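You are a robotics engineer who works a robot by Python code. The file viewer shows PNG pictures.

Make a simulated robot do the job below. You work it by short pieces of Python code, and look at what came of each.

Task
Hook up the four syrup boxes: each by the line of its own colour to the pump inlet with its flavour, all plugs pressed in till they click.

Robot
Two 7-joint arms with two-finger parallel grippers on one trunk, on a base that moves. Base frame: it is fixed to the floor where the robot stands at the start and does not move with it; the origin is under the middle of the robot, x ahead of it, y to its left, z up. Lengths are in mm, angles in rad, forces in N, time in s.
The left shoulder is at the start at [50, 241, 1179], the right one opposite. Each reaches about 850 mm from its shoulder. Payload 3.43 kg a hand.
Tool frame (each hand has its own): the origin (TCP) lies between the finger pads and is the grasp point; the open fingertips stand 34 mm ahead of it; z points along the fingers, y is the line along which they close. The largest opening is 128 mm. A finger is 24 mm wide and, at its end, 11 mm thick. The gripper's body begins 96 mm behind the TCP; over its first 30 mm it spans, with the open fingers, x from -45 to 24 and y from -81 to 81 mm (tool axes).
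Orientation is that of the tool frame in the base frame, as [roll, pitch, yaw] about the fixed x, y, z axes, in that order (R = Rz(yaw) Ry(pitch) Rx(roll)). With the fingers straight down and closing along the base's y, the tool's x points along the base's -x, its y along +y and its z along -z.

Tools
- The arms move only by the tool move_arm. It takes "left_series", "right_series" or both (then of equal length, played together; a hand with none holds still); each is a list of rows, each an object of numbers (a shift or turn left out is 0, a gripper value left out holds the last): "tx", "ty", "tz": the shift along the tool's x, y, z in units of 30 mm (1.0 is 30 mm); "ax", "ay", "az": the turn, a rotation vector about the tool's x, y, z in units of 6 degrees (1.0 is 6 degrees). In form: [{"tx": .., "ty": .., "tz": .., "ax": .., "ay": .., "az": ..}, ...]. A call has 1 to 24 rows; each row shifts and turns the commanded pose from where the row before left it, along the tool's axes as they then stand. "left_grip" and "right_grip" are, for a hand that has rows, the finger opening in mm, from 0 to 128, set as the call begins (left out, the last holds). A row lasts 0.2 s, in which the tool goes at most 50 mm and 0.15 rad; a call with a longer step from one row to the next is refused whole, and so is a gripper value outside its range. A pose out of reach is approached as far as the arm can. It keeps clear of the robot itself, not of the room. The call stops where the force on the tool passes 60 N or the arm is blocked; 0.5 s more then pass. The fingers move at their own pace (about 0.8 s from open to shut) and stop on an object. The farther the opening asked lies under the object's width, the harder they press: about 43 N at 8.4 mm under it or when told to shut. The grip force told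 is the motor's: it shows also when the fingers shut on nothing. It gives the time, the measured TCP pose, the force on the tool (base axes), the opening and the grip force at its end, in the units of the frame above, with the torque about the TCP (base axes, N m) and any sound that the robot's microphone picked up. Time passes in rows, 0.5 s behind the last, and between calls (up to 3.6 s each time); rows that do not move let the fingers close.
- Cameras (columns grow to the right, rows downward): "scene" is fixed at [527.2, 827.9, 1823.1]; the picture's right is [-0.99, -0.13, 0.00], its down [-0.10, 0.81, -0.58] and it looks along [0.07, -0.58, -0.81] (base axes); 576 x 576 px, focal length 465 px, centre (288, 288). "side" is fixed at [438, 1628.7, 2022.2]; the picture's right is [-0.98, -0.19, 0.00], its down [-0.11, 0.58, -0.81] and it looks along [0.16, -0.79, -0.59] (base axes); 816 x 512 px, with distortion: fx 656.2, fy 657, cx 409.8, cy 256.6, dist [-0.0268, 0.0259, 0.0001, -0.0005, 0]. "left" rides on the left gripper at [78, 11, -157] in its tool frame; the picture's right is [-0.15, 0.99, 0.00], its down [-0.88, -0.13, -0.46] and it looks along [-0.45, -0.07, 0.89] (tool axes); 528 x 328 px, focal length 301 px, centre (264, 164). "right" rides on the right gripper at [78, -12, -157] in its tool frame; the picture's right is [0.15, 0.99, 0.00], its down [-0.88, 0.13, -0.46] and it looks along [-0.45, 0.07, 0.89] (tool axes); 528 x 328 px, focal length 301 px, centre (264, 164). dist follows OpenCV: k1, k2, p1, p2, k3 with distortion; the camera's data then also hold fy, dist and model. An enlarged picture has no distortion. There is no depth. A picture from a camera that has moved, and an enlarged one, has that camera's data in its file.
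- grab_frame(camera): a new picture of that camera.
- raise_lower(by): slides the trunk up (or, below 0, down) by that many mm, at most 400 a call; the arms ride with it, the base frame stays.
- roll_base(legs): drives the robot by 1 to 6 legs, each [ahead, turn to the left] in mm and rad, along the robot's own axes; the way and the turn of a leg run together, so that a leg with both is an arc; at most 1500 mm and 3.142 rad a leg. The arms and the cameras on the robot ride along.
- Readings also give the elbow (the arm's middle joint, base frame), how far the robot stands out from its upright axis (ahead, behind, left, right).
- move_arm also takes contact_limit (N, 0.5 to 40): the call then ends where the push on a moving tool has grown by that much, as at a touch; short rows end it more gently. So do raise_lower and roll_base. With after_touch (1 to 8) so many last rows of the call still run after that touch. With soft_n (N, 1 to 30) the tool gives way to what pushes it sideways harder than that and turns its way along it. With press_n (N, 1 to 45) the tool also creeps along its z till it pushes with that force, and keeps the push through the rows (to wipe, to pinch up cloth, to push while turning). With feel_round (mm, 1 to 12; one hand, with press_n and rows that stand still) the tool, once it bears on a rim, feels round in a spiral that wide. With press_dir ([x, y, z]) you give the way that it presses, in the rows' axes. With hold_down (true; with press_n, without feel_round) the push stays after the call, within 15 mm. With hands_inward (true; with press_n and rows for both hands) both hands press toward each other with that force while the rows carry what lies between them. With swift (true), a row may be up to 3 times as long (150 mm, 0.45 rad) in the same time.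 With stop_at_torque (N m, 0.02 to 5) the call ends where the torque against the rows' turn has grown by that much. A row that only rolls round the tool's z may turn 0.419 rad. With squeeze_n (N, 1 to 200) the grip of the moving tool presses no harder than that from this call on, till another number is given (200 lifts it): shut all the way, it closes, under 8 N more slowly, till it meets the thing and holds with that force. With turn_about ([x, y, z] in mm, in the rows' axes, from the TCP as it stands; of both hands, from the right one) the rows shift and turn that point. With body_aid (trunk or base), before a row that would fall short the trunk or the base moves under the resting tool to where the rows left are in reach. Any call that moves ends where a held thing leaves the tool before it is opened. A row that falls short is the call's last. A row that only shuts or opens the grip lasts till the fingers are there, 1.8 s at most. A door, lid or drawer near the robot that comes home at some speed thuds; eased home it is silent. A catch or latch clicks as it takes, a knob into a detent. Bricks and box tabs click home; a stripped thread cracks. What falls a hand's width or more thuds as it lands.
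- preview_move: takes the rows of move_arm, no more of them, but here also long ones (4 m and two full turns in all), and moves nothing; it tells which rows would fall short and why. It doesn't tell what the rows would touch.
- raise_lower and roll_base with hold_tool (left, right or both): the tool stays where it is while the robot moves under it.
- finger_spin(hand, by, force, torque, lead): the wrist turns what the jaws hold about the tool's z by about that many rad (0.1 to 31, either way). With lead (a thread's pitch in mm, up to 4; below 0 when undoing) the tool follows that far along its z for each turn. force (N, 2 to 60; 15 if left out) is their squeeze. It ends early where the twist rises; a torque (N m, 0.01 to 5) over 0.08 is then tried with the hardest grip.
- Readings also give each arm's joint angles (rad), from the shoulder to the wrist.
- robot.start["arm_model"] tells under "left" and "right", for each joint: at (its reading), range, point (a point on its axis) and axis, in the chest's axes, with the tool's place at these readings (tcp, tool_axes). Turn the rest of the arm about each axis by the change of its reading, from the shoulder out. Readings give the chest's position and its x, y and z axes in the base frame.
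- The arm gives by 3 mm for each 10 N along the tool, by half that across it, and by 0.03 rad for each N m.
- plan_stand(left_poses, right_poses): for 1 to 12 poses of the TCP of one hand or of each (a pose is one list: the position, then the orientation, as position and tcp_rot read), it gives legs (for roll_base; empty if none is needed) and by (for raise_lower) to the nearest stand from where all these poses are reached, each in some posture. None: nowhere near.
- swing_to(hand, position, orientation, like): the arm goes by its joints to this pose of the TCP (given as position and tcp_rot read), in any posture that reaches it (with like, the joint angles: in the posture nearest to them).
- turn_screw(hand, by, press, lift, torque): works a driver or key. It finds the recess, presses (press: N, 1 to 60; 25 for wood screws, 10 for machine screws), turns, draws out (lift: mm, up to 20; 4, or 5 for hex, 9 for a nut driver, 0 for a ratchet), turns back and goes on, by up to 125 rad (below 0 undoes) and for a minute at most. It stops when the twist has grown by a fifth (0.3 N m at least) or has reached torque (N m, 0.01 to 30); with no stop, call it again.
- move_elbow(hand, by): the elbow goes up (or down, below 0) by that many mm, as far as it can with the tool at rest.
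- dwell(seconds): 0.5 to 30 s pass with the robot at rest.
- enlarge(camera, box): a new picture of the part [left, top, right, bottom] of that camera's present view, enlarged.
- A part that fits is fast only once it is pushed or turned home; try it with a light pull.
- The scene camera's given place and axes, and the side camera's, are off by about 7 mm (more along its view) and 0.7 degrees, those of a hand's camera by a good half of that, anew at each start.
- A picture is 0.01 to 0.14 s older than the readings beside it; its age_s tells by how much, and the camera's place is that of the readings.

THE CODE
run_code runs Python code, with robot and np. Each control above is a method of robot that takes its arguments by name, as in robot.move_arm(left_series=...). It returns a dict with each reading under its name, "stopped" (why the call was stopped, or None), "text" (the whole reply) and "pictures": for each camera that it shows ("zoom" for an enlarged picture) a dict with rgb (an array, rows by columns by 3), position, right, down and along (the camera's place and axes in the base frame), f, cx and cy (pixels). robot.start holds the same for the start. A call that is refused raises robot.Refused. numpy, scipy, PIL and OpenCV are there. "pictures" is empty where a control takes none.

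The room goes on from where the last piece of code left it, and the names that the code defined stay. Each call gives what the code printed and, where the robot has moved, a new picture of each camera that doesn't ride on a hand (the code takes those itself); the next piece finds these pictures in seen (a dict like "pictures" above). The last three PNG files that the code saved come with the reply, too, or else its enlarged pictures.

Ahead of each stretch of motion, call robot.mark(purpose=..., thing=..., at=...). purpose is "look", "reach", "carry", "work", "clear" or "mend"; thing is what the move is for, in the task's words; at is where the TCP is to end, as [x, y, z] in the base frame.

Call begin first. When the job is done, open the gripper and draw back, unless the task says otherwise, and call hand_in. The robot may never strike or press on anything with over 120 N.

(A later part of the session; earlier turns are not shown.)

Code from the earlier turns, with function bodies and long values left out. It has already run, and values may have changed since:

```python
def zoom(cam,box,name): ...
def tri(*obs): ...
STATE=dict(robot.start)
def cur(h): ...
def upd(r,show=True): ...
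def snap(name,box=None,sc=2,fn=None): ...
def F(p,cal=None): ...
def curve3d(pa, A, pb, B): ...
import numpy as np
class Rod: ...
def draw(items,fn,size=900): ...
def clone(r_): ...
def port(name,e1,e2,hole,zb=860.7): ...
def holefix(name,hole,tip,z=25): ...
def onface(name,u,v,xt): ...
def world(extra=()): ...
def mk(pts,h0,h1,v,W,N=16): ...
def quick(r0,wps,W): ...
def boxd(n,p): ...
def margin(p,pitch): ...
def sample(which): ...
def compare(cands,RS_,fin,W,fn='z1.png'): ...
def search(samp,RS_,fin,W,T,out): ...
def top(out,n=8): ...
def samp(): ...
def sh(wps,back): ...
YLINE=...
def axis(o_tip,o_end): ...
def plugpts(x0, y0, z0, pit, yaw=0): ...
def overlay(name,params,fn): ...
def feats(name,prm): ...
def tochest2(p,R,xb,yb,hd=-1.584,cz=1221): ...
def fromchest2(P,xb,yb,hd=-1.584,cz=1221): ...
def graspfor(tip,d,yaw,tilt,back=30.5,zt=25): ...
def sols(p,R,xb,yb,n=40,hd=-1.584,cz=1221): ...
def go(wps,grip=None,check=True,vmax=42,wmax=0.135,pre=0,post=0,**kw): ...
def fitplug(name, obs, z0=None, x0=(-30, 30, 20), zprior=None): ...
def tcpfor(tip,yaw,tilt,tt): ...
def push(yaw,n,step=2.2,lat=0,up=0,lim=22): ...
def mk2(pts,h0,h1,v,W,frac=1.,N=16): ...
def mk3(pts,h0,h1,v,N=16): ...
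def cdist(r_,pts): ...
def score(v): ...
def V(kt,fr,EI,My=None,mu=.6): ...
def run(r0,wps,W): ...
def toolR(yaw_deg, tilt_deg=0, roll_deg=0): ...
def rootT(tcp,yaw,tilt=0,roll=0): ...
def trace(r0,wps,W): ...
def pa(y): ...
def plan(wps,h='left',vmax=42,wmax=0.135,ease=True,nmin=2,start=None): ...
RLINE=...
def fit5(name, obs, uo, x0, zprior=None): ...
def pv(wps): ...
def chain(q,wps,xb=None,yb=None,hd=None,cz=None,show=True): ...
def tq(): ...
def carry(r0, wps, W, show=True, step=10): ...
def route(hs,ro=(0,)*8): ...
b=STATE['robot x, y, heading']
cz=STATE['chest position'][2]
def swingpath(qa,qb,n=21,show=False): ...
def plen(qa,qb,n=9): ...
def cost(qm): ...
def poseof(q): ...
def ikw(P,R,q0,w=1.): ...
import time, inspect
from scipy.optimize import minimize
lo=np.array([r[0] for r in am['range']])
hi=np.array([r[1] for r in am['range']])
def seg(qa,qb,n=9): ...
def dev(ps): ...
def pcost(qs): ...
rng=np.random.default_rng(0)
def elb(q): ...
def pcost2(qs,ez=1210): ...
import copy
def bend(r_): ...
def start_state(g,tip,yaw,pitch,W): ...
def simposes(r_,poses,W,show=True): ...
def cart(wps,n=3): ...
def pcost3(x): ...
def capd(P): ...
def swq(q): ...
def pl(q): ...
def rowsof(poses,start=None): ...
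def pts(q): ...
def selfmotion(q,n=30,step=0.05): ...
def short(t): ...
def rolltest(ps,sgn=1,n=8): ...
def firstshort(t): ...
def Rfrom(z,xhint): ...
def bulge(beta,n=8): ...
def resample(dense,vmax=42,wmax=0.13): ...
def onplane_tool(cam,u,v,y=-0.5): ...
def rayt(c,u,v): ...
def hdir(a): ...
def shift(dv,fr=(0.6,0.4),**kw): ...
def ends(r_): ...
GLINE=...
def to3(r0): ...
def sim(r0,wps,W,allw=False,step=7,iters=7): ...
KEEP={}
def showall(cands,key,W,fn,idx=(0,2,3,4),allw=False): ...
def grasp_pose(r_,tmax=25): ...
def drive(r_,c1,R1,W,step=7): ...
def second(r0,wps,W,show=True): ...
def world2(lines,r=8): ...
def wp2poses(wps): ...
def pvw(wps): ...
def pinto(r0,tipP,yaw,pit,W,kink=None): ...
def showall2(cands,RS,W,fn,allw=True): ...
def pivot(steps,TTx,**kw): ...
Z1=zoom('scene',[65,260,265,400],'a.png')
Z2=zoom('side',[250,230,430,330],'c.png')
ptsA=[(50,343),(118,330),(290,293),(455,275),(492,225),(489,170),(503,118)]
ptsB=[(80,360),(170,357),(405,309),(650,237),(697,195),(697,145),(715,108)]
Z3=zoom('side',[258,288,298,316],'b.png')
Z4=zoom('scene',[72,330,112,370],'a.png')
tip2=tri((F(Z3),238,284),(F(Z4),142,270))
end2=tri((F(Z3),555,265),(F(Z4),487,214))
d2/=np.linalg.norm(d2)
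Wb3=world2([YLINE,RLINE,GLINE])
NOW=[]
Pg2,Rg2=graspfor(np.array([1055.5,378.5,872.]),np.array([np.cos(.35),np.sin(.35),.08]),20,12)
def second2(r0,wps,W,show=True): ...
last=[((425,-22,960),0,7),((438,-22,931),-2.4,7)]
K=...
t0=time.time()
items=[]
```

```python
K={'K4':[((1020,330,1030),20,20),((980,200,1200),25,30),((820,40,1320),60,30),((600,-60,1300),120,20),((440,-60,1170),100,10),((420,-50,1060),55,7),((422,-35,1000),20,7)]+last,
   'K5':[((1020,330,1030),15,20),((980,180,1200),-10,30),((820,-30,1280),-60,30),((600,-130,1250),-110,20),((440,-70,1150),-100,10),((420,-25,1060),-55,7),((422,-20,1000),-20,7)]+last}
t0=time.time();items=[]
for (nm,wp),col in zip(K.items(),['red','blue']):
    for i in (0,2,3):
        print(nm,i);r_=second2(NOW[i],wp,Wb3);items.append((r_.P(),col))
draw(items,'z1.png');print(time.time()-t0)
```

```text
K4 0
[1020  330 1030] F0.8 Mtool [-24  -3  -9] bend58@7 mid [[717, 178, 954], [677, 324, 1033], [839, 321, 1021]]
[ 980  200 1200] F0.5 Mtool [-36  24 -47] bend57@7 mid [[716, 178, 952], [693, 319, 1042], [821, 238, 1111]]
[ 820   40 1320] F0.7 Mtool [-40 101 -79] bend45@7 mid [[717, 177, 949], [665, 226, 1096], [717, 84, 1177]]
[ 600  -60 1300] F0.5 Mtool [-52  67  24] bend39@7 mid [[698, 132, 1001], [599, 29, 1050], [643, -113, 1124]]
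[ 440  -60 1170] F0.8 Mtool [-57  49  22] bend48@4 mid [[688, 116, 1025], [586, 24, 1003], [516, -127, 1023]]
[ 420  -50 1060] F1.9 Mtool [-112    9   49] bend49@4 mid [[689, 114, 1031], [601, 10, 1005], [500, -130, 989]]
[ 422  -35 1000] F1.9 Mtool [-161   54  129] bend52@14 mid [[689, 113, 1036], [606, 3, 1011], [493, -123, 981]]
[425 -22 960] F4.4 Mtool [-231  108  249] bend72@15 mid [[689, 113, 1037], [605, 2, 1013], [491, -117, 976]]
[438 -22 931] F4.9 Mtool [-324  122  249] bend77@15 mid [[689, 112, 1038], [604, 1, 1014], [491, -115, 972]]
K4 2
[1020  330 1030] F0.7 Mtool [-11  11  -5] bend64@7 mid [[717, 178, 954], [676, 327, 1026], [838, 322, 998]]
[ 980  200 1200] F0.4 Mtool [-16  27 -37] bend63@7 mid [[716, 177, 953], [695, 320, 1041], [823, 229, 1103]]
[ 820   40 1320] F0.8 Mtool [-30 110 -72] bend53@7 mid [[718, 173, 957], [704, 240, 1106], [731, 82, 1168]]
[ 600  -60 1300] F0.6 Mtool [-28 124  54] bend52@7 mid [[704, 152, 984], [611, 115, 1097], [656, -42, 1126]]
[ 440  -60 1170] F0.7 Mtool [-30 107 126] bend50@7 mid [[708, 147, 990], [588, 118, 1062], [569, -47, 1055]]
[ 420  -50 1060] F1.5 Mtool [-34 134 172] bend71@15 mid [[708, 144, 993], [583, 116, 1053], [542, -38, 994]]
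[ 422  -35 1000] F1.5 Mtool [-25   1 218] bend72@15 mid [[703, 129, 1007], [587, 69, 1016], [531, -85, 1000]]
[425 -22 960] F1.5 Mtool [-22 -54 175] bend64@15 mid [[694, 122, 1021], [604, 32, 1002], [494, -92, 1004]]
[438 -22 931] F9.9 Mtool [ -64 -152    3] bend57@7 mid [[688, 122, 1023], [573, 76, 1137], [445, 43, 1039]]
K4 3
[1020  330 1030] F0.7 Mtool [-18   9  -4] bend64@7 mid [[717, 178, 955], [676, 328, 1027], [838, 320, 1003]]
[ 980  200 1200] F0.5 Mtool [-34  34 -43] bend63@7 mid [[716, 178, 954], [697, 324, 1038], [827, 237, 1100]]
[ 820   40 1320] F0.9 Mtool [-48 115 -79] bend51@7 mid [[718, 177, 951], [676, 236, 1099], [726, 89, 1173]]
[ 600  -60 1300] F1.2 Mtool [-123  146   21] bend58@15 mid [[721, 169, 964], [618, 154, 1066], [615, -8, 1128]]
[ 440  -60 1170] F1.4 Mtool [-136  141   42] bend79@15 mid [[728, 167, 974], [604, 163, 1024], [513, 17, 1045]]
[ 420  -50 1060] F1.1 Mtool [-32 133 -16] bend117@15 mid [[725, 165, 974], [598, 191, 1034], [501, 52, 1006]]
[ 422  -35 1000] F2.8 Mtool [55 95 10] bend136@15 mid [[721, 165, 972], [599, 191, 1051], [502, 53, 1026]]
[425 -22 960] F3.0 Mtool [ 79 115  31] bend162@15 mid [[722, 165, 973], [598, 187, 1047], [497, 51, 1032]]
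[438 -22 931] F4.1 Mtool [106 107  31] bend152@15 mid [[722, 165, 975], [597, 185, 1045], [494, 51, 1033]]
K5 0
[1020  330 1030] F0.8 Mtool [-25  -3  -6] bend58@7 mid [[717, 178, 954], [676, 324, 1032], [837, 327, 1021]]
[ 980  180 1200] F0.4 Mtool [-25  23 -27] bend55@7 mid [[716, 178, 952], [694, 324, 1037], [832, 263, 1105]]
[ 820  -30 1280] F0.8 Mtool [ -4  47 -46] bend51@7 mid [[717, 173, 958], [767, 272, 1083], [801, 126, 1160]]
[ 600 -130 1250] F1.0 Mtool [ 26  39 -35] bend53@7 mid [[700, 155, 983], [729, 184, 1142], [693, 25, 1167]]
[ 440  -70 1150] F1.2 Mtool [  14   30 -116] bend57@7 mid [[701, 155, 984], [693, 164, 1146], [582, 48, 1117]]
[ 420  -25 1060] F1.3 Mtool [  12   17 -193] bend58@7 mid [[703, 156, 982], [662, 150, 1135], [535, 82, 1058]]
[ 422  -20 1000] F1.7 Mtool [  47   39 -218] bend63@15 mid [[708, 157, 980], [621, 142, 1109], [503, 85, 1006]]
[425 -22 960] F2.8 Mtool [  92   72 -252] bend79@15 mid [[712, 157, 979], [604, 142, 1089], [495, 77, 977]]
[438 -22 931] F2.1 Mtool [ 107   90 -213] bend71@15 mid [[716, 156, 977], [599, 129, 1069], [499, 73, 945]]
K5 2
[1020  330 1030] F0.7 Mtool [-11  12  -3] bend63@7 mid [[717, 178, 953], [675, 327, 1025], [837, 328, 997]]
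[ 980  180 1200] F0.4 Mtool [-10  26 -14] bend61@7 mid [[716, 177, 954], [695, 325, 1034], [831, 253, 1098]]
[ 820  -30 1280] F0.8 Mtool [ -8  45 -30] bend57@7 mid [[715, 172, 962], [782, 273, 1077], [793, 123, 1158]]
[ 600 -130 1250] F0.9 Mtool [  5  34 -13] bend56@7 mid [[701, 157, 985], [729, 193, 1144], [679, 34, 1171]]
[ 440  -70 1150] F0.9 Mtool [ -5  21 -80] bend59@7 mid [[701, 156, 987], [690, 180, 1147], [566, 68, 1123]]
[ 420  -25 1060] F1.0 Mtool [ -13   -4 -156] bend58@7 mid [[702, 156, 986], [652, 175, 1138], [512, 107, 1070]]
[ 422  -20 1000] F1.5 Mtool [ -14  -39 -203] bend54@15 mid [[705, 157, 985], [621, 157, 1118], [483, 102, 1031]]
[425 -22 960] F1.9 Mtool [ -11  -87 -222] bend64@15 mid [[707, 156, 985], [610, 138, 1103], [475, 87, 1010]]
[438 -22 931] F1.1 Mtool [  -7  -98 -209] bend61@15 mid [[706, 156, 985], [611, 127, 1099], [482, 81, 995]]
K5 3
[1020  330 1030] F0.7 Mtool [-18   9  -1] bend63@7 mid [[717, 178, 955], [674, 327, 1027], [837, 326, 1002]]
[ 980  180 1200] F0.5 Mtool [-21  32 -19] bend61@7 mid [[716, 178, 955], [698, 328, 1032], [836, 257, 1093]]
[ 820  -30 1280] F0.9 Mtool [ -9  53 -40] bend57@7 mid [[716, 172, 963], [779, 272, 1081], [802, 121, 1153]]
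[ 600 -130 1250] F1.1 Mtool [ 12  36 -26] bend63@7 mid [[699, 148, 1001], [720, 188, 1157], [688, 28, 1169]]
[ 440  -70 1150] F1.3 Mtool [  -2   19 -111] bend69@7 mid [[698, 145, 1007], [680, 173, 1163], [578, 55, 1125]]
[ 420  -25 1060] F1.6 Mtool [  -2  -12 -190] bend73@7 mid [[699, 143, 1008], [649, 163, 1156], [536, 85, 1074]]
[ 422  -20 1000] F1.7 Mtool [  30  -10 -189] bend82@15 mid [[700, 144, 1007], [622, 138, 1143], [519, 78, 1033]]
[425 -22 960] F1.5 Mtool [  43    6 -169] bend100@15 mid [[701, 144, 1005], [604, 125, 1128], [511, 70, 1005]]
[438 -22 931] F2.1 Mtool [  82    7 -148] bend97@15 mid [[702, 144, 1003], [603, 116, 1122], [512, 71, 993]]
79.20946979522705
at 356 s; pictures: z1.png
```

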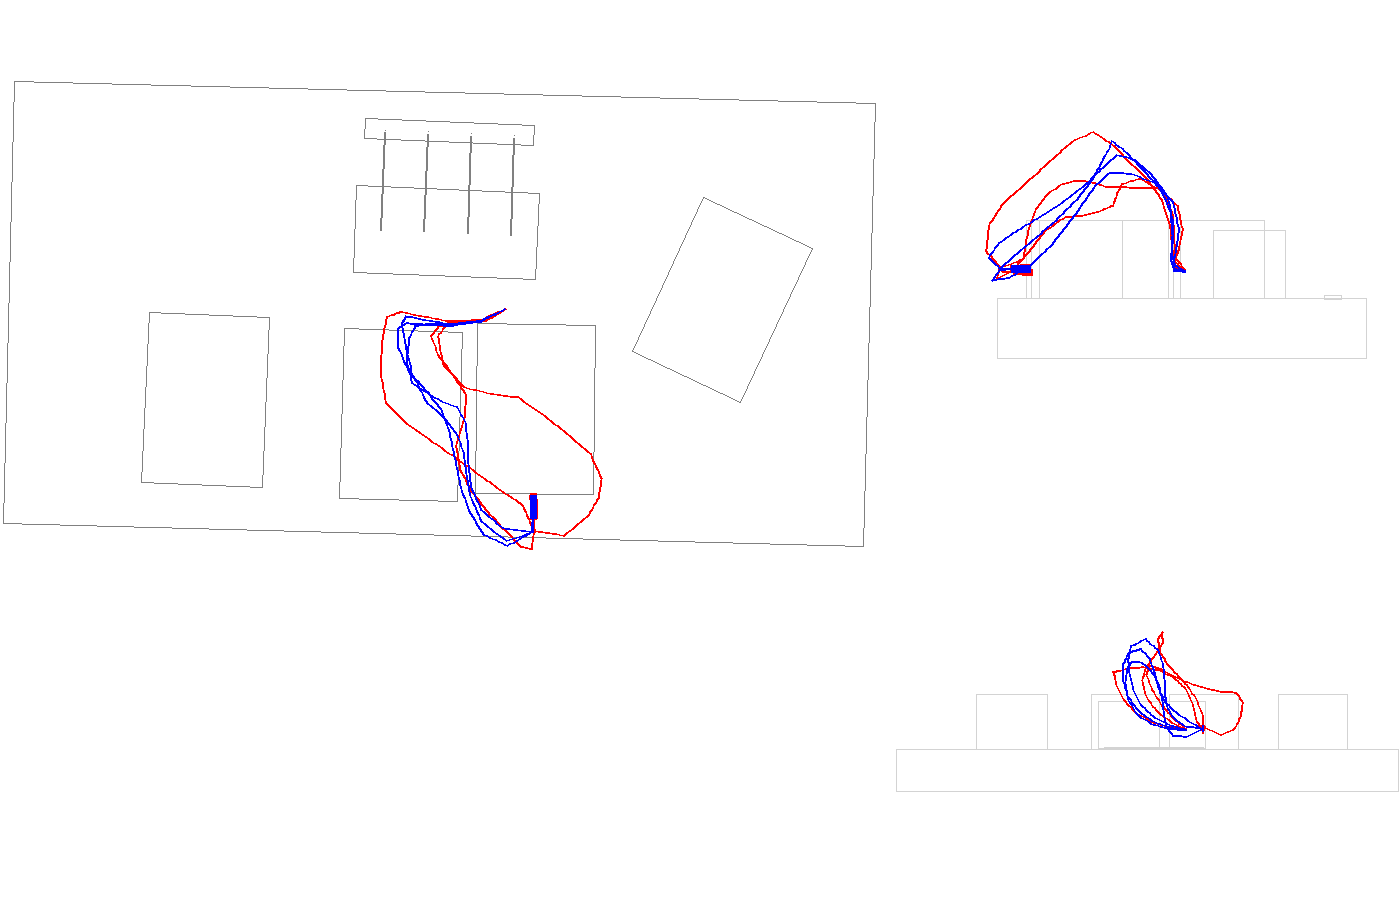

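```python
print(STATE['stands out'],STATE['robot x, y, heading'])
Z1=zoom('scene',[325,255,465,425],'a.png');Z2=zoom('side',[480,245,600,365],'b.png')
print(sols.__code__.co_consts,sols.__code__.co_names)
```

```text
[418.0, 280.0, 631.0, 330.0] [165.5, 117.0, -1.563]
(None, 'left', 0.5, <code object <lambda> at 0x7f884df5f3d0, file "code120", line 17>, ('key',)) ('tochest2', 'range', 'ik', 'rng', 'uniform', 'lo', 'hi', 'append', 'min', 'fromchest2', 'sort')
at 356 s; pictures: a.png, b.png
```

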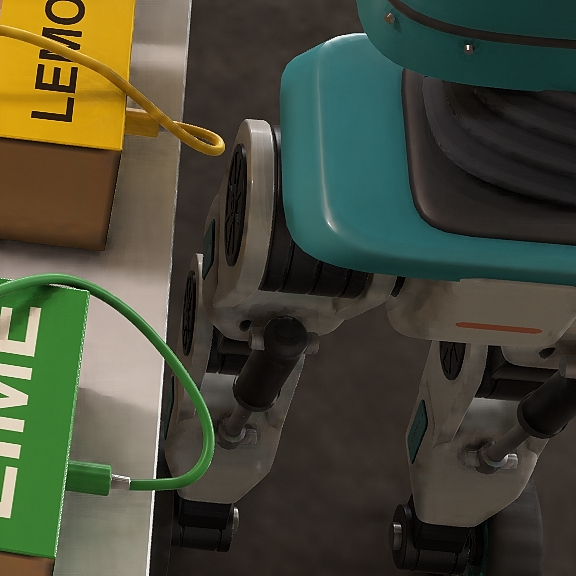

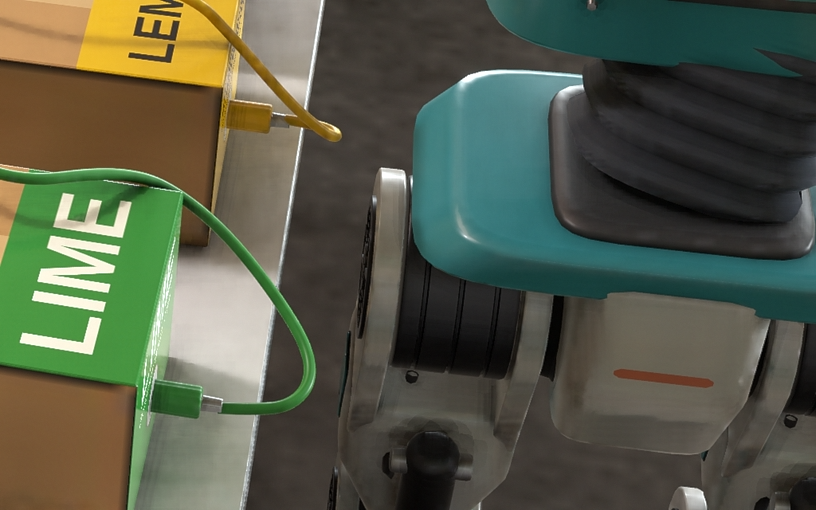

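```python
for nm,a,s in [('yellow apex',(222,146),(340,133)),('green apex',(212,440),(314,372)),('hip centre',(236,205),(366,268)),('hip top',(247,122),(380,172)),('pelvis corner',(328,215),(464,238))]:
    print(nm,tri((F(Z1),*a),(F(Z2),*s)))
b_old=list(b)
b=[162.8,447.0,-1.563]
qn=np.array(STATE['left_joint angles'])
Pap=np.array([995,357,1020.]);Rap=toolR(20,14)
S=[]
for k in range(60):
    q_,e_,el_=ikw(Pap,Rap,rng.uniform(lo+0.2,hi-0.2))
    if e_<0.3 and min((q_-lo).min(),(hi-q_).min())>0.08: S.append((q_,el_))
for q_,el_ in sorted(S,key=lambda t:(t[0][5]>0,t[0][2])): print(q_,el_)
```

```text
yellow apex (array([387.36, 189.64, 916.73]), [1.0, 1.0])
green apex (array([390.78, 408.93, 909.39]), [0.8, 0.8])
hip centre (array([354.73, 137.07, 763.35]), [0.0, 0.0])
hip top (array([352.85,  87.65, 808.94]), [0.5, 0.5])
pelvis corner (array([299.23, 190.3 , 843.5 ]), [0.9, 0.9])
[ 1.77  1.98 -1.53  1.1   1.19 -1.6   0.99] [ 696.  505. 1204.]
[ 0.84  2.04 -1.34  1.1   1.84 -1.2   1.02] [ 689.  490. 1309.]
[ 0.66  2.06 -1.33  1.1   2.   -1.12  0.98] [ 687.  476. 1329.]
[ 0.12  2.13 -1.32  1.1   2.58 -0.9   0.76] [ 677.  414. 1371.]
[ 0.16  2.12 -1.32  1.1   2.53 -0.92  0.78] [ 678.  419. 1369.]
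[ 0.33  2.1  -1.32  1.1   2.33 -0.98  0.87] [ 681.  441. 1358.]
[ 0.59  1.02  1.32  1.1  -0.5  -1.89  0.21] [ 679.  315. 1105.]
[ 0.93  0.97  1.36  1.1  -0.86 -1.77  0.05] [ 672.  271. 1133.]
[ 0.98  0.96  1.36  1.1  -0.92 -1.74  0.03] [ 671.  265. 1138.]
[-0.32  1.12  1.37  1.1   0.4  -1.92  0.68] [ 692.  434. 1112.]
[ 1.17  0.94  1.39  1.1  -1.11 -1.65 -0.03] [ 668.  247. 1162.]
[-0.66  1.15  1.44  1.1   0.69 -1.84  0.82] [ 695.  467. 1136.]
[-0.76  1.15  1.46  1.1   0.76 -1.81  0.85] [ 695.  474. 1144.]
[ 1.71  0.9   1.51  1.1  -1.65 -1.32 -0.1 ] [ 662.  227. 1249.]
[ 1.91  0.9   1.56  1.1  -1.86 -1.2  -0.07] [ 661.  234. 1282.]
[ 1.95  0.9   1.57  1.1  -1.9  -1.17 -0.06] [ 661.  236. 1289.]
[ 2.56  0.93  1.72  1.1  -2.68 -0.88  0.23] [ 665.  305. 1364.]
[ 1.51  1.99 -1.47  1.1  -1.78  1.5  -2.12] [ 695.  509. 1233.]
[-0.57  2.21 -1.42  1.1   0.44  0.88 -2.9 ] [ 666.  307. 1365.]
[-0.38  2.19 -1.39  1.1   0.16  0.84 -2.76] [ 668.  336. 1375.]
[ 1.1   2.02 -1.38  1.1  -1.49  1.32 -2.1 ] [ 692.  502. 1280.]
[ 1.01  2.02 -1.37  1.1  -1.43  1.28 -2.11] [ 691.  499. 1290.]
[-0.28  2.18 -1.37  1.1   0.    0.84 -2.67] [ 670.  353. 1378.]
[-0.24  2.18 -1.36  1.1  -0.05  0.84 -2.65] [ 671.  358. 1378.]
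[ 0.87  2.04 -1.35  1.1  -1.32  1.21 -2.12] [ 689.  491. 1306.]
[-0.1   2.16 -1.34  1.1  -0.27  0.85 -2.53] [ 673.  381. 1378.]
[-0.07  2.15 -1.34  1.1  -0.3   0.86 -2.51] [ 674.  385. 1378.]
[-0.06  2.15 -1.34  1.1  -0.32  0.86 -2.5 ] [ 674.  388. 1377.]
[-0.01  2.15 -1.33  1.1  -0.39  0.87 -2.46] [ 675.  395. 1376.]
[ 0.71  2.05 -1.33  1.1  -1.19  1.14 -2.15] [ 687.  480. 1323.]
[ 0.13  2.13 -1.32  1.1  -0.57  0.91 -2.38] [ 678.  415. 1371.]
[-0.82  1.15  1.48  1.1  -2.33  1.79 -2.27] [ 695.  479. 1150.]
[-0.91  1.16  1.5   1.1  -2.27  1.76 -2.25] [ 696.  484. 1157.]
[-0.97  1.16  1.51  1.1  -2.23  1.75 -2.23] [ 696.  488. 1163.]
[-0.97  1.16  1.51  1.1  -2.22  1.74 -2.23] [ 696.  488. 1163.]
at 356 s; pictures: none, as the robot has not moved
```

```python
b=list(b_old)
qr=chain(qn,[((750,14,1000),-2.6,0),((750,14,1110),0,0)])[0]
b=[162.8,447.0,-1.563]
QN=ikw(Pap,Rap,np.array([1.55,2.0,-1.47,1.1,1.35,-1.5,1.0]))[0];print(QN,poseof(qr)[0])
print('direct',swingpath(qr,QN,11,True))
def scost(x):
    c=0
    for qa,qb in ((qr,x),(x,QN)):
        ps=seg(qa,qb);P=np.array([p[0] for p in ps])
        c+=np.linalg.norm(np.diff(P,axis=0),axis=1).sum()/200+0.4*np.linalg.norm(qb-qa)
        dv,sk=dev(ps);c+=(max(0,dv-110)/20)**2+(max(0,sk-15)/10)**2
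        for p,R in ps:
            f=p+R[:,2]*34
            c+=(max(0,f[0]-1080)/20)**2+(max(0,(1065 if f[0]<850 else 980)-f[2])/10)**2
        for t in (0.25,0.5,0.75,1): c+=(max(0,1180-elb(qa+(qb-qa)*t)[2])/25)**2
    return c+((np.maximum(0,lo+0.12-x)+np.maximum(0,x-hi+0.12))**2).sum()*200
best=[]
for k in range(6):
    r_=minimize(scost,np.array([1.5,1.3,0,0.8,0,-1.6,0.3])+rng.normal(0,0.3,7),method='BFGS',options={'maxiter':60});best.append((r_.fun,r_.x))
best.sort(key=lambda t:t[0])
for f,x in best: print(round(f,2),x,poseof(x)[0],poseof(x)[1][:,2])
QM=best[0][1];print(swingpath(qr,QM,6,True),swingpath(QM,QN,6,True))
K5=[((1020,330,1030),15,20),((980,180,1200),-10,30),((820,-30,1280),-60,30),((600,-130,1250),-110,20),((440,-70,1150),-100,10),((420,-25,1060),-55,7),((422,-20,1000),-20,7)]+last
chain(QN,[(Pg2,20,12)]+K5)
```

```text
[ 750   14 1000] (-2.6, 0) q [ 1.67  0.39  1.55  2.06 -1.65 -1.51 -0.94] m 0.45 err 0.0 elb [ 547. -207. 1253.] min z 1225
   [ 750   14 1110] (0, 0) q [ 1.81  0.39  1.22  1.98 -1.88 -1.72 -0.87] m 0.29 err 0.0 elb [ 545. -200. 1297.] min z 1254
[ 1.54  1.99 -1.47  1.1   1.34 -1.51  1.02] [ 747.3  344.  1110. ]
  0.00 [ 747.  344. 1110.] [-0. -0. -1.] [ 542.  130. 1297.]
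  0.10 [ 847.  380. 1204.] [ 0.44  0.03 -0.9 ] [ 582.  153. 1289.]
  0.20 [ 905.  403. 1328.] [ 0.76  0.1  -0.64] [ 618.  181. 1281.]
  0.30 [ 927.  388. 1449.] [ 0.94  0.12 -0.33] [ 648.  212. 1273.]
  0.40 [ 931.  330. 1532.] [ 0.99  0.04 -0.1 ] [ 673.  248. 1264.]
  0.50 [ 940.  247. 1550.] [ 0.99 -0.1  -0.03] [ 692.  286. 1256.]
  0.60 [ 964.  174. 1498.] [ 0.97 -0.22 -0.13] [ 706.  327. 1248.]
  0.70 [ 997.  144. 1391.] [ 0.9  -0.24 -0.37] [ 713.  371. 1241.]
  0.80 [1023.  170. 1258.] [ 0.76 -0.15 -0.63] [ 714.  416. 1236.]
  0.90 [1025.  248. 1127.] [ 0.52 -0.02 -0.85] [ 708.  462. 1231.]
  1.00 [ 995.  357. 1020.] [ 0.23  0.08 -0.97] [ 695.  509. 1229.]
direct (np.float64(489.0), np.float64(0.0), 987)
5.54 [ 0.72  1.58  0.57  0.77  0.41 -1.89  0.19] [1035.22  320.17 1219.09] [ 0.39 -0.12 -0.91]
5.54 [ 0.72  1.58  0.57  0.77  0.41 -1.89  0.19] [1035.22  320.17 1219.09] [ 0.39 -0.12 -0.91]
5.54 [ 0.72  1.58  0.57  0.77  0.41 -1.89  0.19] [1035.22  320.17 1219.09] [ 0.39 -0.12 -0.91]
5.54 [ 0.72  1.58  0.57  0.77  0.41 -1.89  0.19] [1035.22  320.17 1219.09] [ 0.39 -0.12 -0.91]
5.54 [ 0.72  1.58  0.57  0.77  0.41 -1.89  0.19] [1035.22  320.17 1219.09] [ 0.39 -0.12 -0.91]
5.54 [ 0.72  1.58  0.57  0.77  0.41 -1.89  0.19] [1035.22  320.17 1219.09] [ 0.39 -0.12 -0.91]
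  0.00 [ 747.  344. 1110.] [-0. -0. -1.] [ 542.  130. 1297.]
  0.20 [ 883.  352. 1153.] [ 0.36  0.03 -0.93] [ 603.  161. 1238.]
  0.40 [ 978.  340. 1204.] [ 0.57  0.01 -0.82] [ 653.  214. 1199.]
  0.60 [1030.  314. 1228.] [ 0.63 -0.06 -0.78] [ 689.  281. 1186.]
  0.80 [1046.  304. 1224.] [ 0.55 -0.11 -0.83] [ 710.  346. 1203.]
  1.00 [1035.  320. 1219.] [ 0.39 -0.12 -0.91] [ 714.  398. 1246.]
  0.00 [1035.  320. 1219.] [ 0.39 -0.12 -0.91] [ 714.  398. 1246.]
  0.20 [1042.  310. 1248.] [ 0.49 -0.07 -0.87] [ 713.  414. 1260.]
  0.40 [1045.  306. 1243.] [ 0.53 -0.03 -0.85] [ 710.  434. 1265.]
  0.60 [1044.  313. 1201.] [ 0.5   0.02 -0.86] [ 707.  458. 1262.]
  0.80 [1031.  331. 1124.] [ 0.4   0.06 -0.91] [ 702.  484. 1250.]
  1.00 [ 995.  357. 1020.] [ 0.23  0.08 -0.97] [ 695.  509. 1229.]
(np.float64(21.0), np.float64(0.0), 1076) (np.float64(32.0), np.float64(0.0), 987)
   [1022.  366.  894.] (20, 12) q [-0.07  3.74 -1.53  3.98  2.23 -0.51  1.94] m -1.46 err 963.7 elb [ 684.  202. 1180.] min z 1179
   [1020  330 1030] (15, 20) q [0.91 1.97 0.16 5.85 3.69 1.08 2.86] m -3.34 err 0.0 elb [ 691.  156. 1315.] min z 1314
   [ 980  180 1200] (-10, 30) q [0.   2.4  1.03 5.24 3.85 1.03 2.37] m -3.29 err 0.0 elb [ 604.   61. 1464.] min z 1322
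   [ 820  -30 1280] (-60, 30) q [-0.1   2.89  1.47  4.88  3.76  1.3   1.89] m -2.70 err 0.0 elb [ 466.   36. 1527.] min z 1468
   [ 600 -130 1250] (-110, 20) q [-0.14  3.28  1.91  4.51  3.67  1.48  1.49] m -2.35 err 0.0 elb [ 345.   32. 1526.] min z 1525
   [ 440  -70 1150] (-100, 10) q [-0.12  4.01  2.04  3.91  3.78  1.51  1.7 ] m -1.97 err 0.0 elb [ 159.   53. 1411.] min z 1410
   [ 420  -25 1060] (-55, 7) q [-0.32  4.39  2.06  3.6   4.01  1.5   2.4 ] m -1.83 err 0.0 elb [ 107.   50. 1303.] min z 1303
   [ 422  -20 1000] (-20, 7) q [-0.71  4.5   2.33  3.54  4.59  1.33  3.03] m -1.93 err 0.0 elb [ 101.   42. 1273.] min z 1272
   [425 -22 960] (0, 7) q [-1.01  4.38  2.51  3.59  4.98  1.12  3.29] m -2.12 err 0.0 elb [ 110.   -0. 1285.] min z 1273
   [438 -22 931] (-2.4, 7) q [-1.3   4.18  2.49  3.62  5.31  1.03  2.97] m -2.44 err 0.0 elb [ 135.  -71. 1278.] min z 1278
at 356 s; pictures: none, as the robot has not moved
```

```python
chain(QN,[(Pg2,20,12)]+K5,xb=b[0],yb=b[1],hd=b[2],cz=cz)
print()
b=[163.1,400.0,-1.563]
QN_=ikw(Pap,Rap,QN)[0]
chain(QN_,[(Pg2,20,12)]+K5,xb=b[0],yb=b[1],hd=b[2],cz=cz)
b=[162.4,500.0,-1.563];print()
QN_=ikw(Pap,Rap,QN)[0]
chain(QN_,[(Pg2,20,12)]+K5,xb=b[0],yb=b[1],hd=b[2],cz=cz)
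b=list(b_old)
```

```text
[1022.  366.  894.] (20, 12) q [ 1.75  1.83 -2.11  0.75  1.64 -1.15  0.87] m 0.46 err 0.0 elb [ 708.  461. 1203.] min z 1202
   [1020  330 1030] (15, 20) q [ 1.55  1.92 -1.46  1.07  1.24 -1.46  0.97] m 0.50 err 0.0 elb [ 702.  488. 1228.] min z 1203
   [ 980  180 1200] (-10, 30) q [ 1.58  1.62 -0.9   1.16  0.87 -1.8   0.67] m 0.21 err 0.0 elb [ 715.  400. 1236.] min z 1228
   [ 820  -30 1280] (-60, 30) q [ 1.8   1.14 -0.84  1.04  0.95 -1.89  0.15] m 0.11 err 0.0 elb [ 682.  266. 1269.] min z 1236
   [ 600 -130 1250] (-110, 20) q [ 1.75  0.78 -0.86  0.93  1.23 -1.97 -0.27] m 0.04 err 0.0 elb [ 613.  175. 1278.] min z 1266
   [ 440  -70 1150] (-100, 10) q [ 1.45  0.73 -0.86  1.57  1.35 -2.05  0.54] m -0.04 err 0.0 elb [ 602.  160. 1208.] min z 1208
   [ 420  -25 1060] (-55, 7) q [ 1.23  0.75 -0.88  1.82  1.28 -2.05  1.48] m -0.05 err 0.0 elb [ 606.  172. 1156.] min z 1156
   [ 422  -20 1000] (-20, 7) q [ 1.09  0.72 -0.89  1.81  1.16 -2.03  2.07] m -0.05 err 0.0 elb [ 600.  180. 1123.] min z 1122
   [425 -22 960] (0, 7) q [ 1.    0.7  -0.89  1.75  1.09 -2.    2.36] m -0.02 err 0.0 elb [ 594.  185. 1102.] min z 1102
   [438 -22 931] (-2.4, 7) q [ 0.95  0.74 -0.91  1.74  1.06 -1.92  2.29] m 0.01 err 0.0 elb [ 603.  198. 1095.] min z 1094

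   [1022.  366.  894.] (20, 12) q [ 1.83  1.95 -2.04  0.78  1.52 -1.19  0.8 ] m 0.48 err 0.0 elb [ 699.  446. 1191.] min z 1190
   [1020  330 1030] (15, 20) q [ 1.55  2.03 -1.47  1.11  1.27 -1.43  0.91] m 0.54 err 0.0 elb [ 691.  473. 1229.] min z 1192
   [ 980  180 1200] (-10, 30) q [ 1.43  1.79 -0.84  1.26  1.02 -1.76  0.68] m 0.25 err 0.0 elb [ 710.  403. 1244.] min z 1229
   [ 820  -30 1280] (-60, 30) q [ 1.66  1.26 -0.65  1.22  0.97 -1.99  0.17] m 0.02 err 0.0 elb [ 696.  248. 1249.] min z 1238
   [ 600 -130 1250] (-110, 20) q [ 1.63  0.89 -0.7   1.2   1.26 -2.08 -0.15] m -0.07 err 0.0 elb [ 639.  150. 1251.] min z 1246
   [ 440  -70 1150] (-100, 10) q [ 1.35  0.78 -0.73  1.78  1.41 -2.14  0.65] m -0.13 err 0.0 elb [ 616.  127. 1189.] min z 1188
   [ 420  -25 1060] (-55, 7) q [ 1.12  0.79 -0.76  2.01  1.32 -2.13  1.59] m -0.13 err 0.0 elb [ 617.  142. 1138.] min z 1137
   [ 422  -20 1000] (-20, 7) q [ 0.97  0.77 -0.79  2.    1.19 -2.11  2.16] m -0.13 err 0.0 elb [ 611.  153. 1105.] min z 1104
   [425 -22 960] (0, 7) q [ 0.88  0.75 -0.79  1.95  1.1  -2.07  2.45] m -0.10 err 0.0 elb [ 607.  162. 1084.] min z 1083
   [438 -22 931] (-2.4, 7) q [ 0.82  0.8  -0.81  1.94  1.06 -1.98  2.37] m -0.06 err 0.0 elb [ 617.  178. 1079.] min z 1078

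   [1022.  366.  894.] (20, 12) q [ 1.55  1.67 -2.11  0.67  1.85 -1.1   0.9 ] m 0.46 err 0.0 elb [ 714.  467. 1214.] min z 1213
   [1020  330 1030] (15, 20) q [ 1.58  1.78 -1.47  0.98  1.21 -1.48  1.02] m 0.49 err 0.0 elb [ 711.  500. 1226.] min z 1214
   [ 980  180 1200] (-10, 30) q [ 1.78  1.45 -1.08  1.    0.79 -1.77  0.67] m 0.24 err 0.0 elb [ 710.  403. 1245.] min z 1225
   [ 820  -30 1280] (-60, 30) q [ 1.94  0.99 -1.04  0.75  0.96 -1.75  0.1 ] m 0.21 err 0.0 elb [ 654.  285. 1300.] min z 1245
   [ 600 -130 1250] (-110, 20) q [ 1.92  0.54 -1.04  0.39  1.19 -1.81 -0.51] m 0.19 err 0.0 elb [ 550.  198. 1328.] min z 1297
   [ 440  -70 1150] (-100, 10) q [ 1.56  0.64 -1.    1.31  1.32 -1.95  0.4 ] m 0.06 err 0.0 elb [ 578.  195. 1231.] min z 1231
   [ 420  -25 1060] (-55, 7) q [ 1.34  0.68 -1.    1.58  1.25 -1.96  1.36] m 0.04 err 0.0 elb [ 587.  205. 1177.] min z 1176
   [ 422  -20 1000] (-20, 7) q [ 1.21  0.65 -1.01  1.56  1.15 -1.94  1.95] m 0.04 err 0.0 elb [ 580.  209. 1144.] min z 1144
   [425 -22 960] (0, 7) q [ 1.14  0.62 -1.    1.49  1.09 -1.91  2.25] m 0.07 err 0.0 elb [ 573.  211. 1124.] min z 1124
   [438 -22 931] (-2.4, 7) q [ 1.09  0.65 -1.02  1.49  1.07 -1.84  2.18] m 0.10 err 0.0 elb [ 581.  221. 1115.] min z 1114
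at 356 s; pictures: none, as the robot has not moved
```

```python
robot.mark(purpose='clear',thing='brown line plug in the COLA pump inlet',at=[750,14,1110])
Pc,Rc=cur('left')
off=np.array([8.0,1.5,0])
Rl=toolR(-2.4,0)
ps=[(Pc+off,Rc),(Pc+off,Rc),(Pc+off+[-1,0,12],Rc)]+[(Pc+off+[-3,0,12+k*42.],Rc) for k in range(1,5)]
r=robot.move_arm(left_series=rowsof(ps),left_grip=28);upd(r)
snap('b16',None,2,'a.png')
```

```text
t 358.4 stop None L [757.7, 14.7, 1110.9] [3.139, -0.002, 3.097] F [0.2, 0.3, 0.2] Tq [0.0, 0.02, 0.0] w 28.3 0.2
   q [1.806, 0.419, 1.215, 1.951, -1.873, -1.723, -0.918] elb [551.5, -201.6, 1294.6] base [165.3, 117.0, -1.563] chest [165.5, 112.4, 1224.0]
   * left joints allow a turn about the tool's z of [2.793, -3.84]
   * stops so far 1
at 358 s; pictures: scene, side, a.png
```

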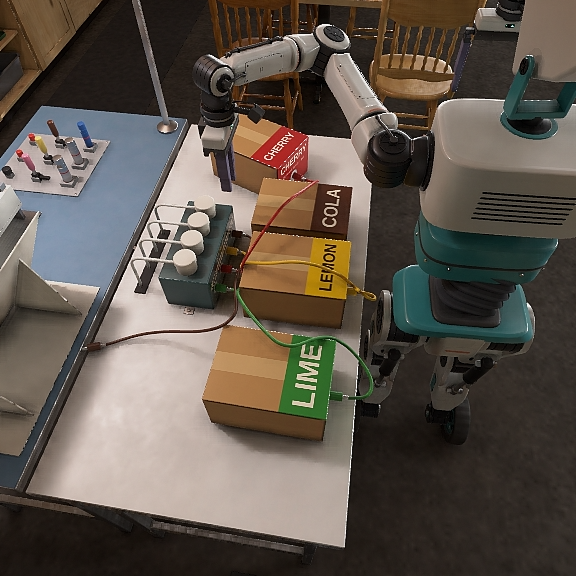

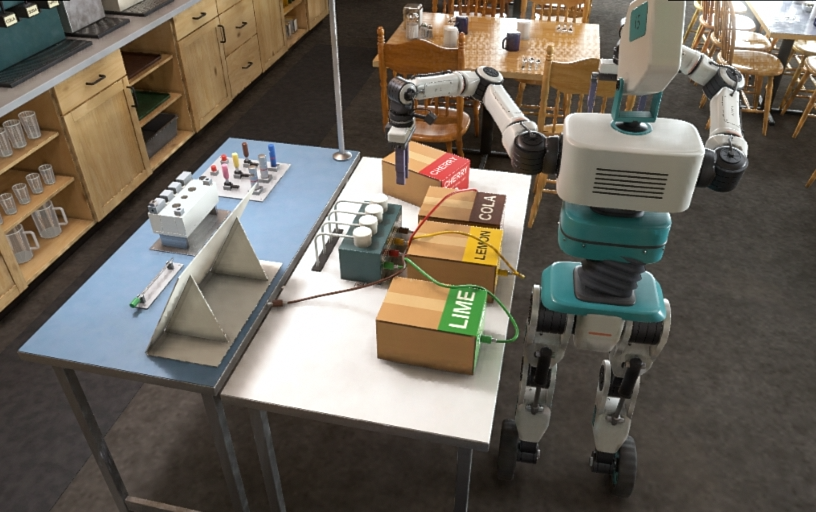

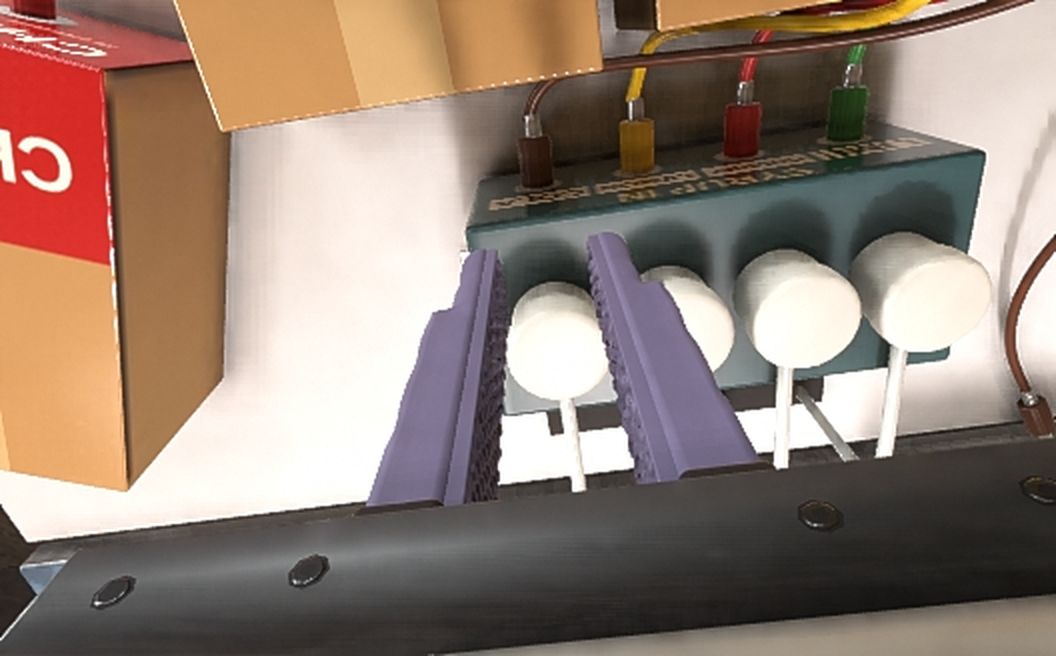

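```python
snap('b17',[230,10,490,120],2,'a.png')
robot.mark(purpose='reach',thing='free plug of the brown (cola) line',at=[1022,366,896])
r=robot.roll_base(legs=[[-373,0]]);upd(r)
b=list(STATE['robot x, y, heading']);cz=STATE['chest position'][2];print(b,cz)
```

```text
t 360.9 stop None L [753.9, 402.0, 1112.0] [3.138, 0.0, 3.104] F [-0.6, -0.4, -0.3] Tq [0.05, 0.02, 0.0] w 28.3 0.1
   q [1.806, 0.419, 1.216, 1.953, -1.873, -1.721, -0.918] elb [548.8, 189.4, 1297.8] base [159.3, 500.5, -1.554] chest [160.4, 495.5, 1224.3]
   * stops so far 1
[159.3, 500.5, -1.554] 1224.3
at 361 s; pictures: scene, side, a.png
```

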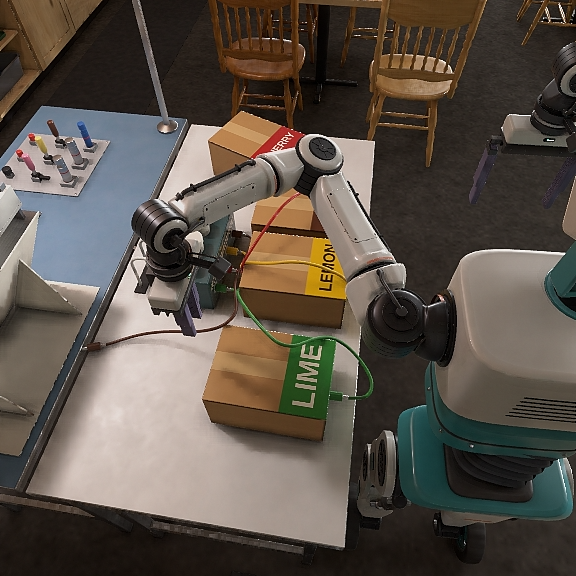

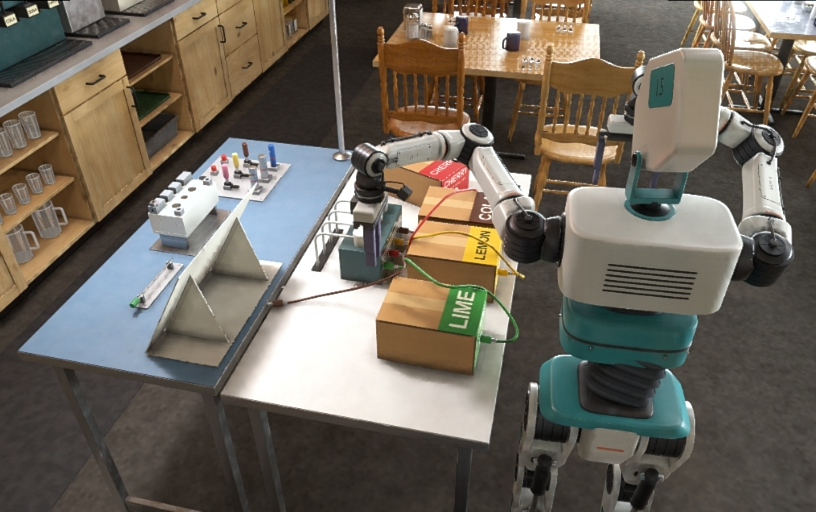

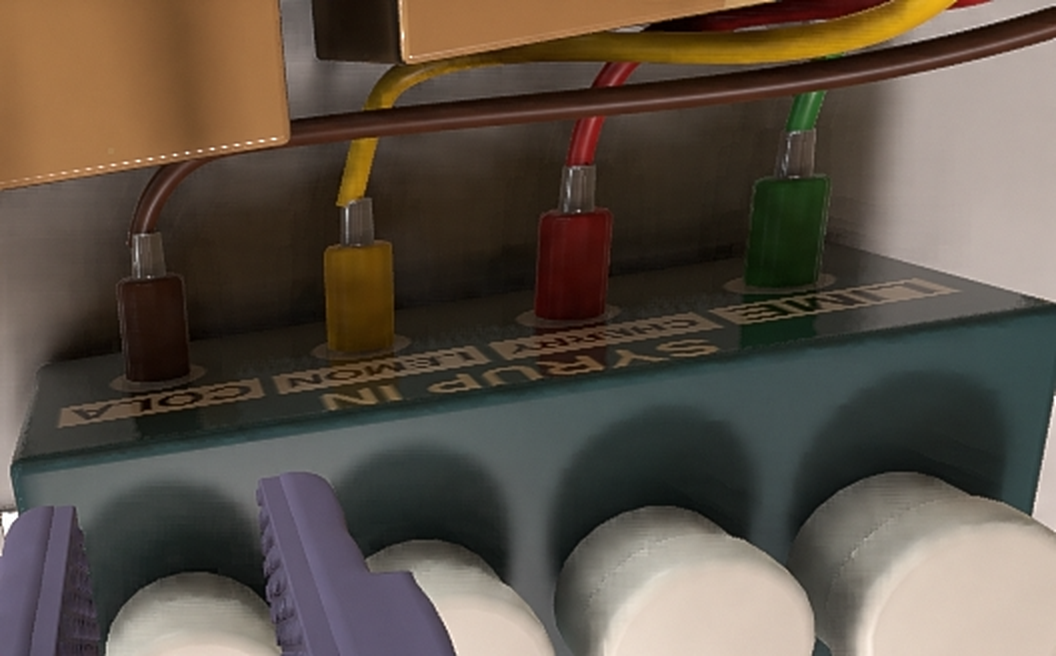

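```python
qr=np.array(STATE['left_joint angles'])
Pap=np.array([1000,358,1000.]);Rap=toolR(20,13)
QN=ikw(Pap,Rap,np.array([1.8,1.75,-1.75,0.9,1.3,-1.45,1.0]))[0];print(QN,elb(QN))
chain(QN,[(Pg2,20,12)]+K5,xb=b[0],yb=b[1],hd=b[2],cz=cz)
print('direct',swingpath(qr,QN))
best=[]
for k in range(4):
    r_=minimize(scost,np.array([1.0,1.5,0.3,0.7,0.3,-1.8,0.3])+rng.normal(0,0.2,7),method='BFGS',options={'maxiter':60});best.append((r_.fun,r_.x))
best.sort(key=lambda t:t[0])
for f,x in best: print(round(f,2),x,poseof(x)[0],poseof(x)[1][:,2])
QM=best[0][1];print(swingpath(qr,QM,6,True),swingpath(QM,QN,6,True))
Z1=zoom('scene',[0,230,120,450],'a.png');Z2=zoom('side',[135,180,295,380],'b.png')
```

```text
[ 1.8   1.82 -1.66  0.95  1.25 -1.53  1.03] [ 705.87  513.86 1209.78]
   [1022.  366.  894.] (20, 12) q [ 1.81  1.65 -2.33  0.63  1.83 -1.12  0.89] m 0.24 err 0.0 elb [ 711.  465. 1209.] min z 1207
   [1020  330 1030] (15, 20) q [ 1.85  1.75 -1.63  0.95  1.11 -1.52  0.99] m 0.29 err 0.0 elb [ 709.  495. 1213.] min z 1208
   [ 980  180 1200] (-10, 30) q [ 2.01  1.44 -1.37  0.98  0.85 -1.73  0.68] m 0.27 err 0.0 elb [ 707.  408. 1253.] min z 1213
   [ 820  -30 1280] (-60, 30) q [ 2.05  0.99 -1.31  0.71  1.13 -1.68  0.12] m 0.26 err 0.0 elb [ 652.  295. 1315.] min z 1254
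   [ 600 -130 1250] (-110, 20) q [ 1.97  0.5  -1.26  0.29  1.38 -1.76 -0.55] m 0.25 err 0.0 elb [ 538.  201. 1340.] min z 1312
   [ 440  -70 1150] (-100, 10) q [ 1.7   0.68 -1.25  1.29  1.48 -1.82  0.4 ] m 0.18 err 0.0 elb [ 587.  208. 1263.] min z 1262
   [ 420  -25 1060] (-55, 7) q [ 1.54  0.74 -1.3   1.56  1.42 -1.79  1.39] m 0.19 err 0.0 elb [ 599.  215. 1222.] min z 1222
   [ 422  -20 1000] (-20, 7) q [ 1.43  0.71 -1.34  1.54  1.35 -1.76  2.  ] m 0.21 err 0.0 elb [ 593.  212. 1195.] min z 1195
   [425 -22 960] (0, 7) q [ 1.36  0.69 -1.35  1.48  1.31 -1.72  2.31] m 0.25 err 0.0 elb [ 587.  210. 1176.] min z 1176
   [438 -22 931] (-2.4, 7) q [ 1.32  0.71 -1.37  1.47  1.28 -1.66  2.25] m 0.28 err 0.0 elb [ 593.  217. 1166.] min z 1165
direct (np.float64(499.0), np.float64(0.0), 967)
7.15 [ 0.67  1.55  0.7   0.67  0.43 -1.89  0.11] [1027.49  368.77 1182.91] [ 0.28 -0.22 -0.93]
7.15 [ 0.67  1.55  0.7   0.67  0.43 -1.89  0.11] [1027.49  368.77 1182.91] [ 0.28 -0.22 -0.93]
7.15 [ 0.67  1.55  0.7   0.67  0.43 -1.89  0.11] [1027.49  368.77 1182.91] [ 0.28 -0.22 -0.93]
7.15 [ 0.67  1.55  0.7   0.67  0.43 -1.89  0.11] [1027.49  368.77 1182.91] [ 0.28 -0.22 -0.93]
  0.00 [ 752.  407. 1110.] [-0.  0. -1.] [ 549.  191. 1295.]
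  0.20 [ 886.  409. 1144.] [ 0.33  0.03 -0.94] [ 606.  221. 1235.]
  0.40 [ 980.  391. 1180.] [ 0.52 -0.01 -0.85] [ 653.  274. 1195.]
  0.60 [1030.  365. 1192.] [ 0.55 -0.1  -0.83] [ 686.  339. 1181.]
  0.80 [1042.  356. 1184.] [ 0.45 -0.17 -0.88] [ 706.  403. 1197.]
  1.00 [1027.  369. 1183.] [ 0.28 -0.22 -0.93] [ 712.  452. 1239.]
  0.00 [1027.  369. 1183.] [ 0.28 -0.22 -0.93] [ 712.  452. 1239.]
  0.20 [1037.  355. 1205.] [ 0.38 -0.15 -0.91] [ 711.  459. 1249.]
  0.40 [1042.  347. 1200.] [ 0.43 -0.08 -0.9 ] [ 710.  471. 1251.]
  0.60 [1042.  345. 1162.] [ 0.41 -0.02 -0.91] [ 710.  486. 1246.]
  0.80 [1031.  349. 1094.] [ 0.34  0.03 -0.94] [ 708.  501. 1232.]
  1.00 [1000.  358. 1000.] [ 0.21  0.08 -0.97] [ 706.  514. 1210.]
(np.float64(20.0), np.float64(0.0), 1076) (np.float64(31.0), np.float64(0.0), 967)
at 361 s; pictures: a.png, b.png
```

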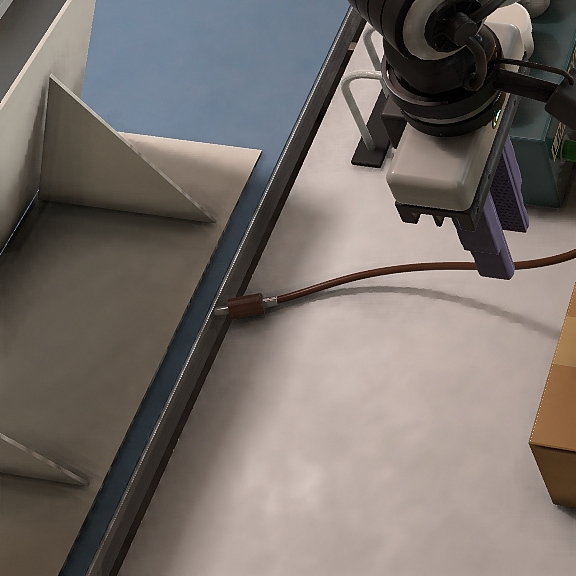

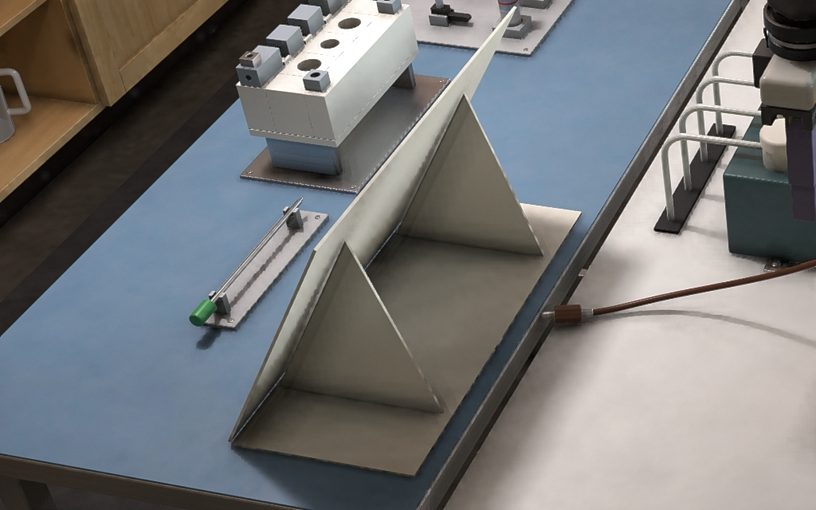

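```python
for nm,a,s in [('gusset foot',(215,221),(542,254)),('gusset apex',(51,76),(464,95)),('plate corner',(262,150),(581,211)),('gusset2 foot',(86,484),(443,411))]:
    print(nm,tri((F(Z1),*a),(F(Z2),*s)))
for qa,qb in ((qr,QM),(QM,QN)):
    mx=[]
    for p,R in seg(qa,qb,11):
        pts_=np.array([p+R@np.array(v) for v in [(0,0,34),(-45,81,-96),(-45,-81,-96),(-60,81,-130),(-60,-81,-130)]]);i=pts_[:,0].argmax();mx.append(np.round(pts_[i]).astype(int).tolist())
    print(mx)
```

```text
gusset foot (array([1086.61,  293.25,  878.74]), [1.1, 1.1])
gusset apex (array([1146.28,  292.02, 1078.47]), [0.1, 0.1])
plate corner (array([1071.74,  210.21,  878.64]), [0.8, 0.8])
gusset2 foot (array([1093.14,  546.83,  880.96]), [0.2, 0.2])
[[815, 485, 1241], [860, 327, 1262], [901, 325, 1285], [954, 402, 1133], [998, 390, 1151], [1029, 376, 1161], [1049, 362, 1164], [1058, 353, 1160], [1058, 350, 1154], [1060, 456, 1312], [1060, 471, 1308]]
[[1060, 471, 1308], [1054, 462, 1326], [1050, 350, 1174], [1054, 347, 1176], [1057, 345, 1169], [1058, 344, 1155], [1056, 345, 1131], [1056, 278, 1280], [1059, 281, 1240], [1059, 286, 1193], [1055, 292, 1140]]
at 361 s; pictures: none, as the robot has not moved
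```

```python
r=swq(QM)
qq=np.array(STATE['left_joint angles']);print(swingpath(qq,QN))
if abs(qq[4]-QM[4])<0.7 and qq[5]<0:
    r=swq(QN)
    snap('b18',None,2,'a.png');snap('b19',[225,85,335,175],2,'b.png')
```

```text
t 364.3 stop None L [1027.1, 369.8, 1182.5] [-2.955, 0.312, 3.05] F [-0.1, 0.4, 0.0] Tq [0.01, 0.01, -0.01] w 28.3 0.0
   q [0.813, 1.552, 0.578, 0.675, 0.408, -1.895, 0.105] elb [713.2, 448.0, 1238.4] base [160.3, 497.0, -1.551] chest [159.8, 498.0, 1222.9]
   * stops so far 1
(np.float64(29.0), np.float64(0.0), 967)
t 369.4 stop None L [999.2, 356.4, 1000.2] [-3.14, 0.224, -2.794] F [-0.3, 0.1, 0.0] Tq [-0.01, -0.05, 0.01] w 28.3 0.1
   q [1.698, 1.822, -1.607, 0.96, 1.302, -1.508, 1.038] elb [708.9, 514.2, 1217.5] base [160.3, 497.0, -1.551] chest [159.6, 497.9, 1223.6]
   * stops so far 1
at 369 s; pictures: scene, side, a.png, b.png
```

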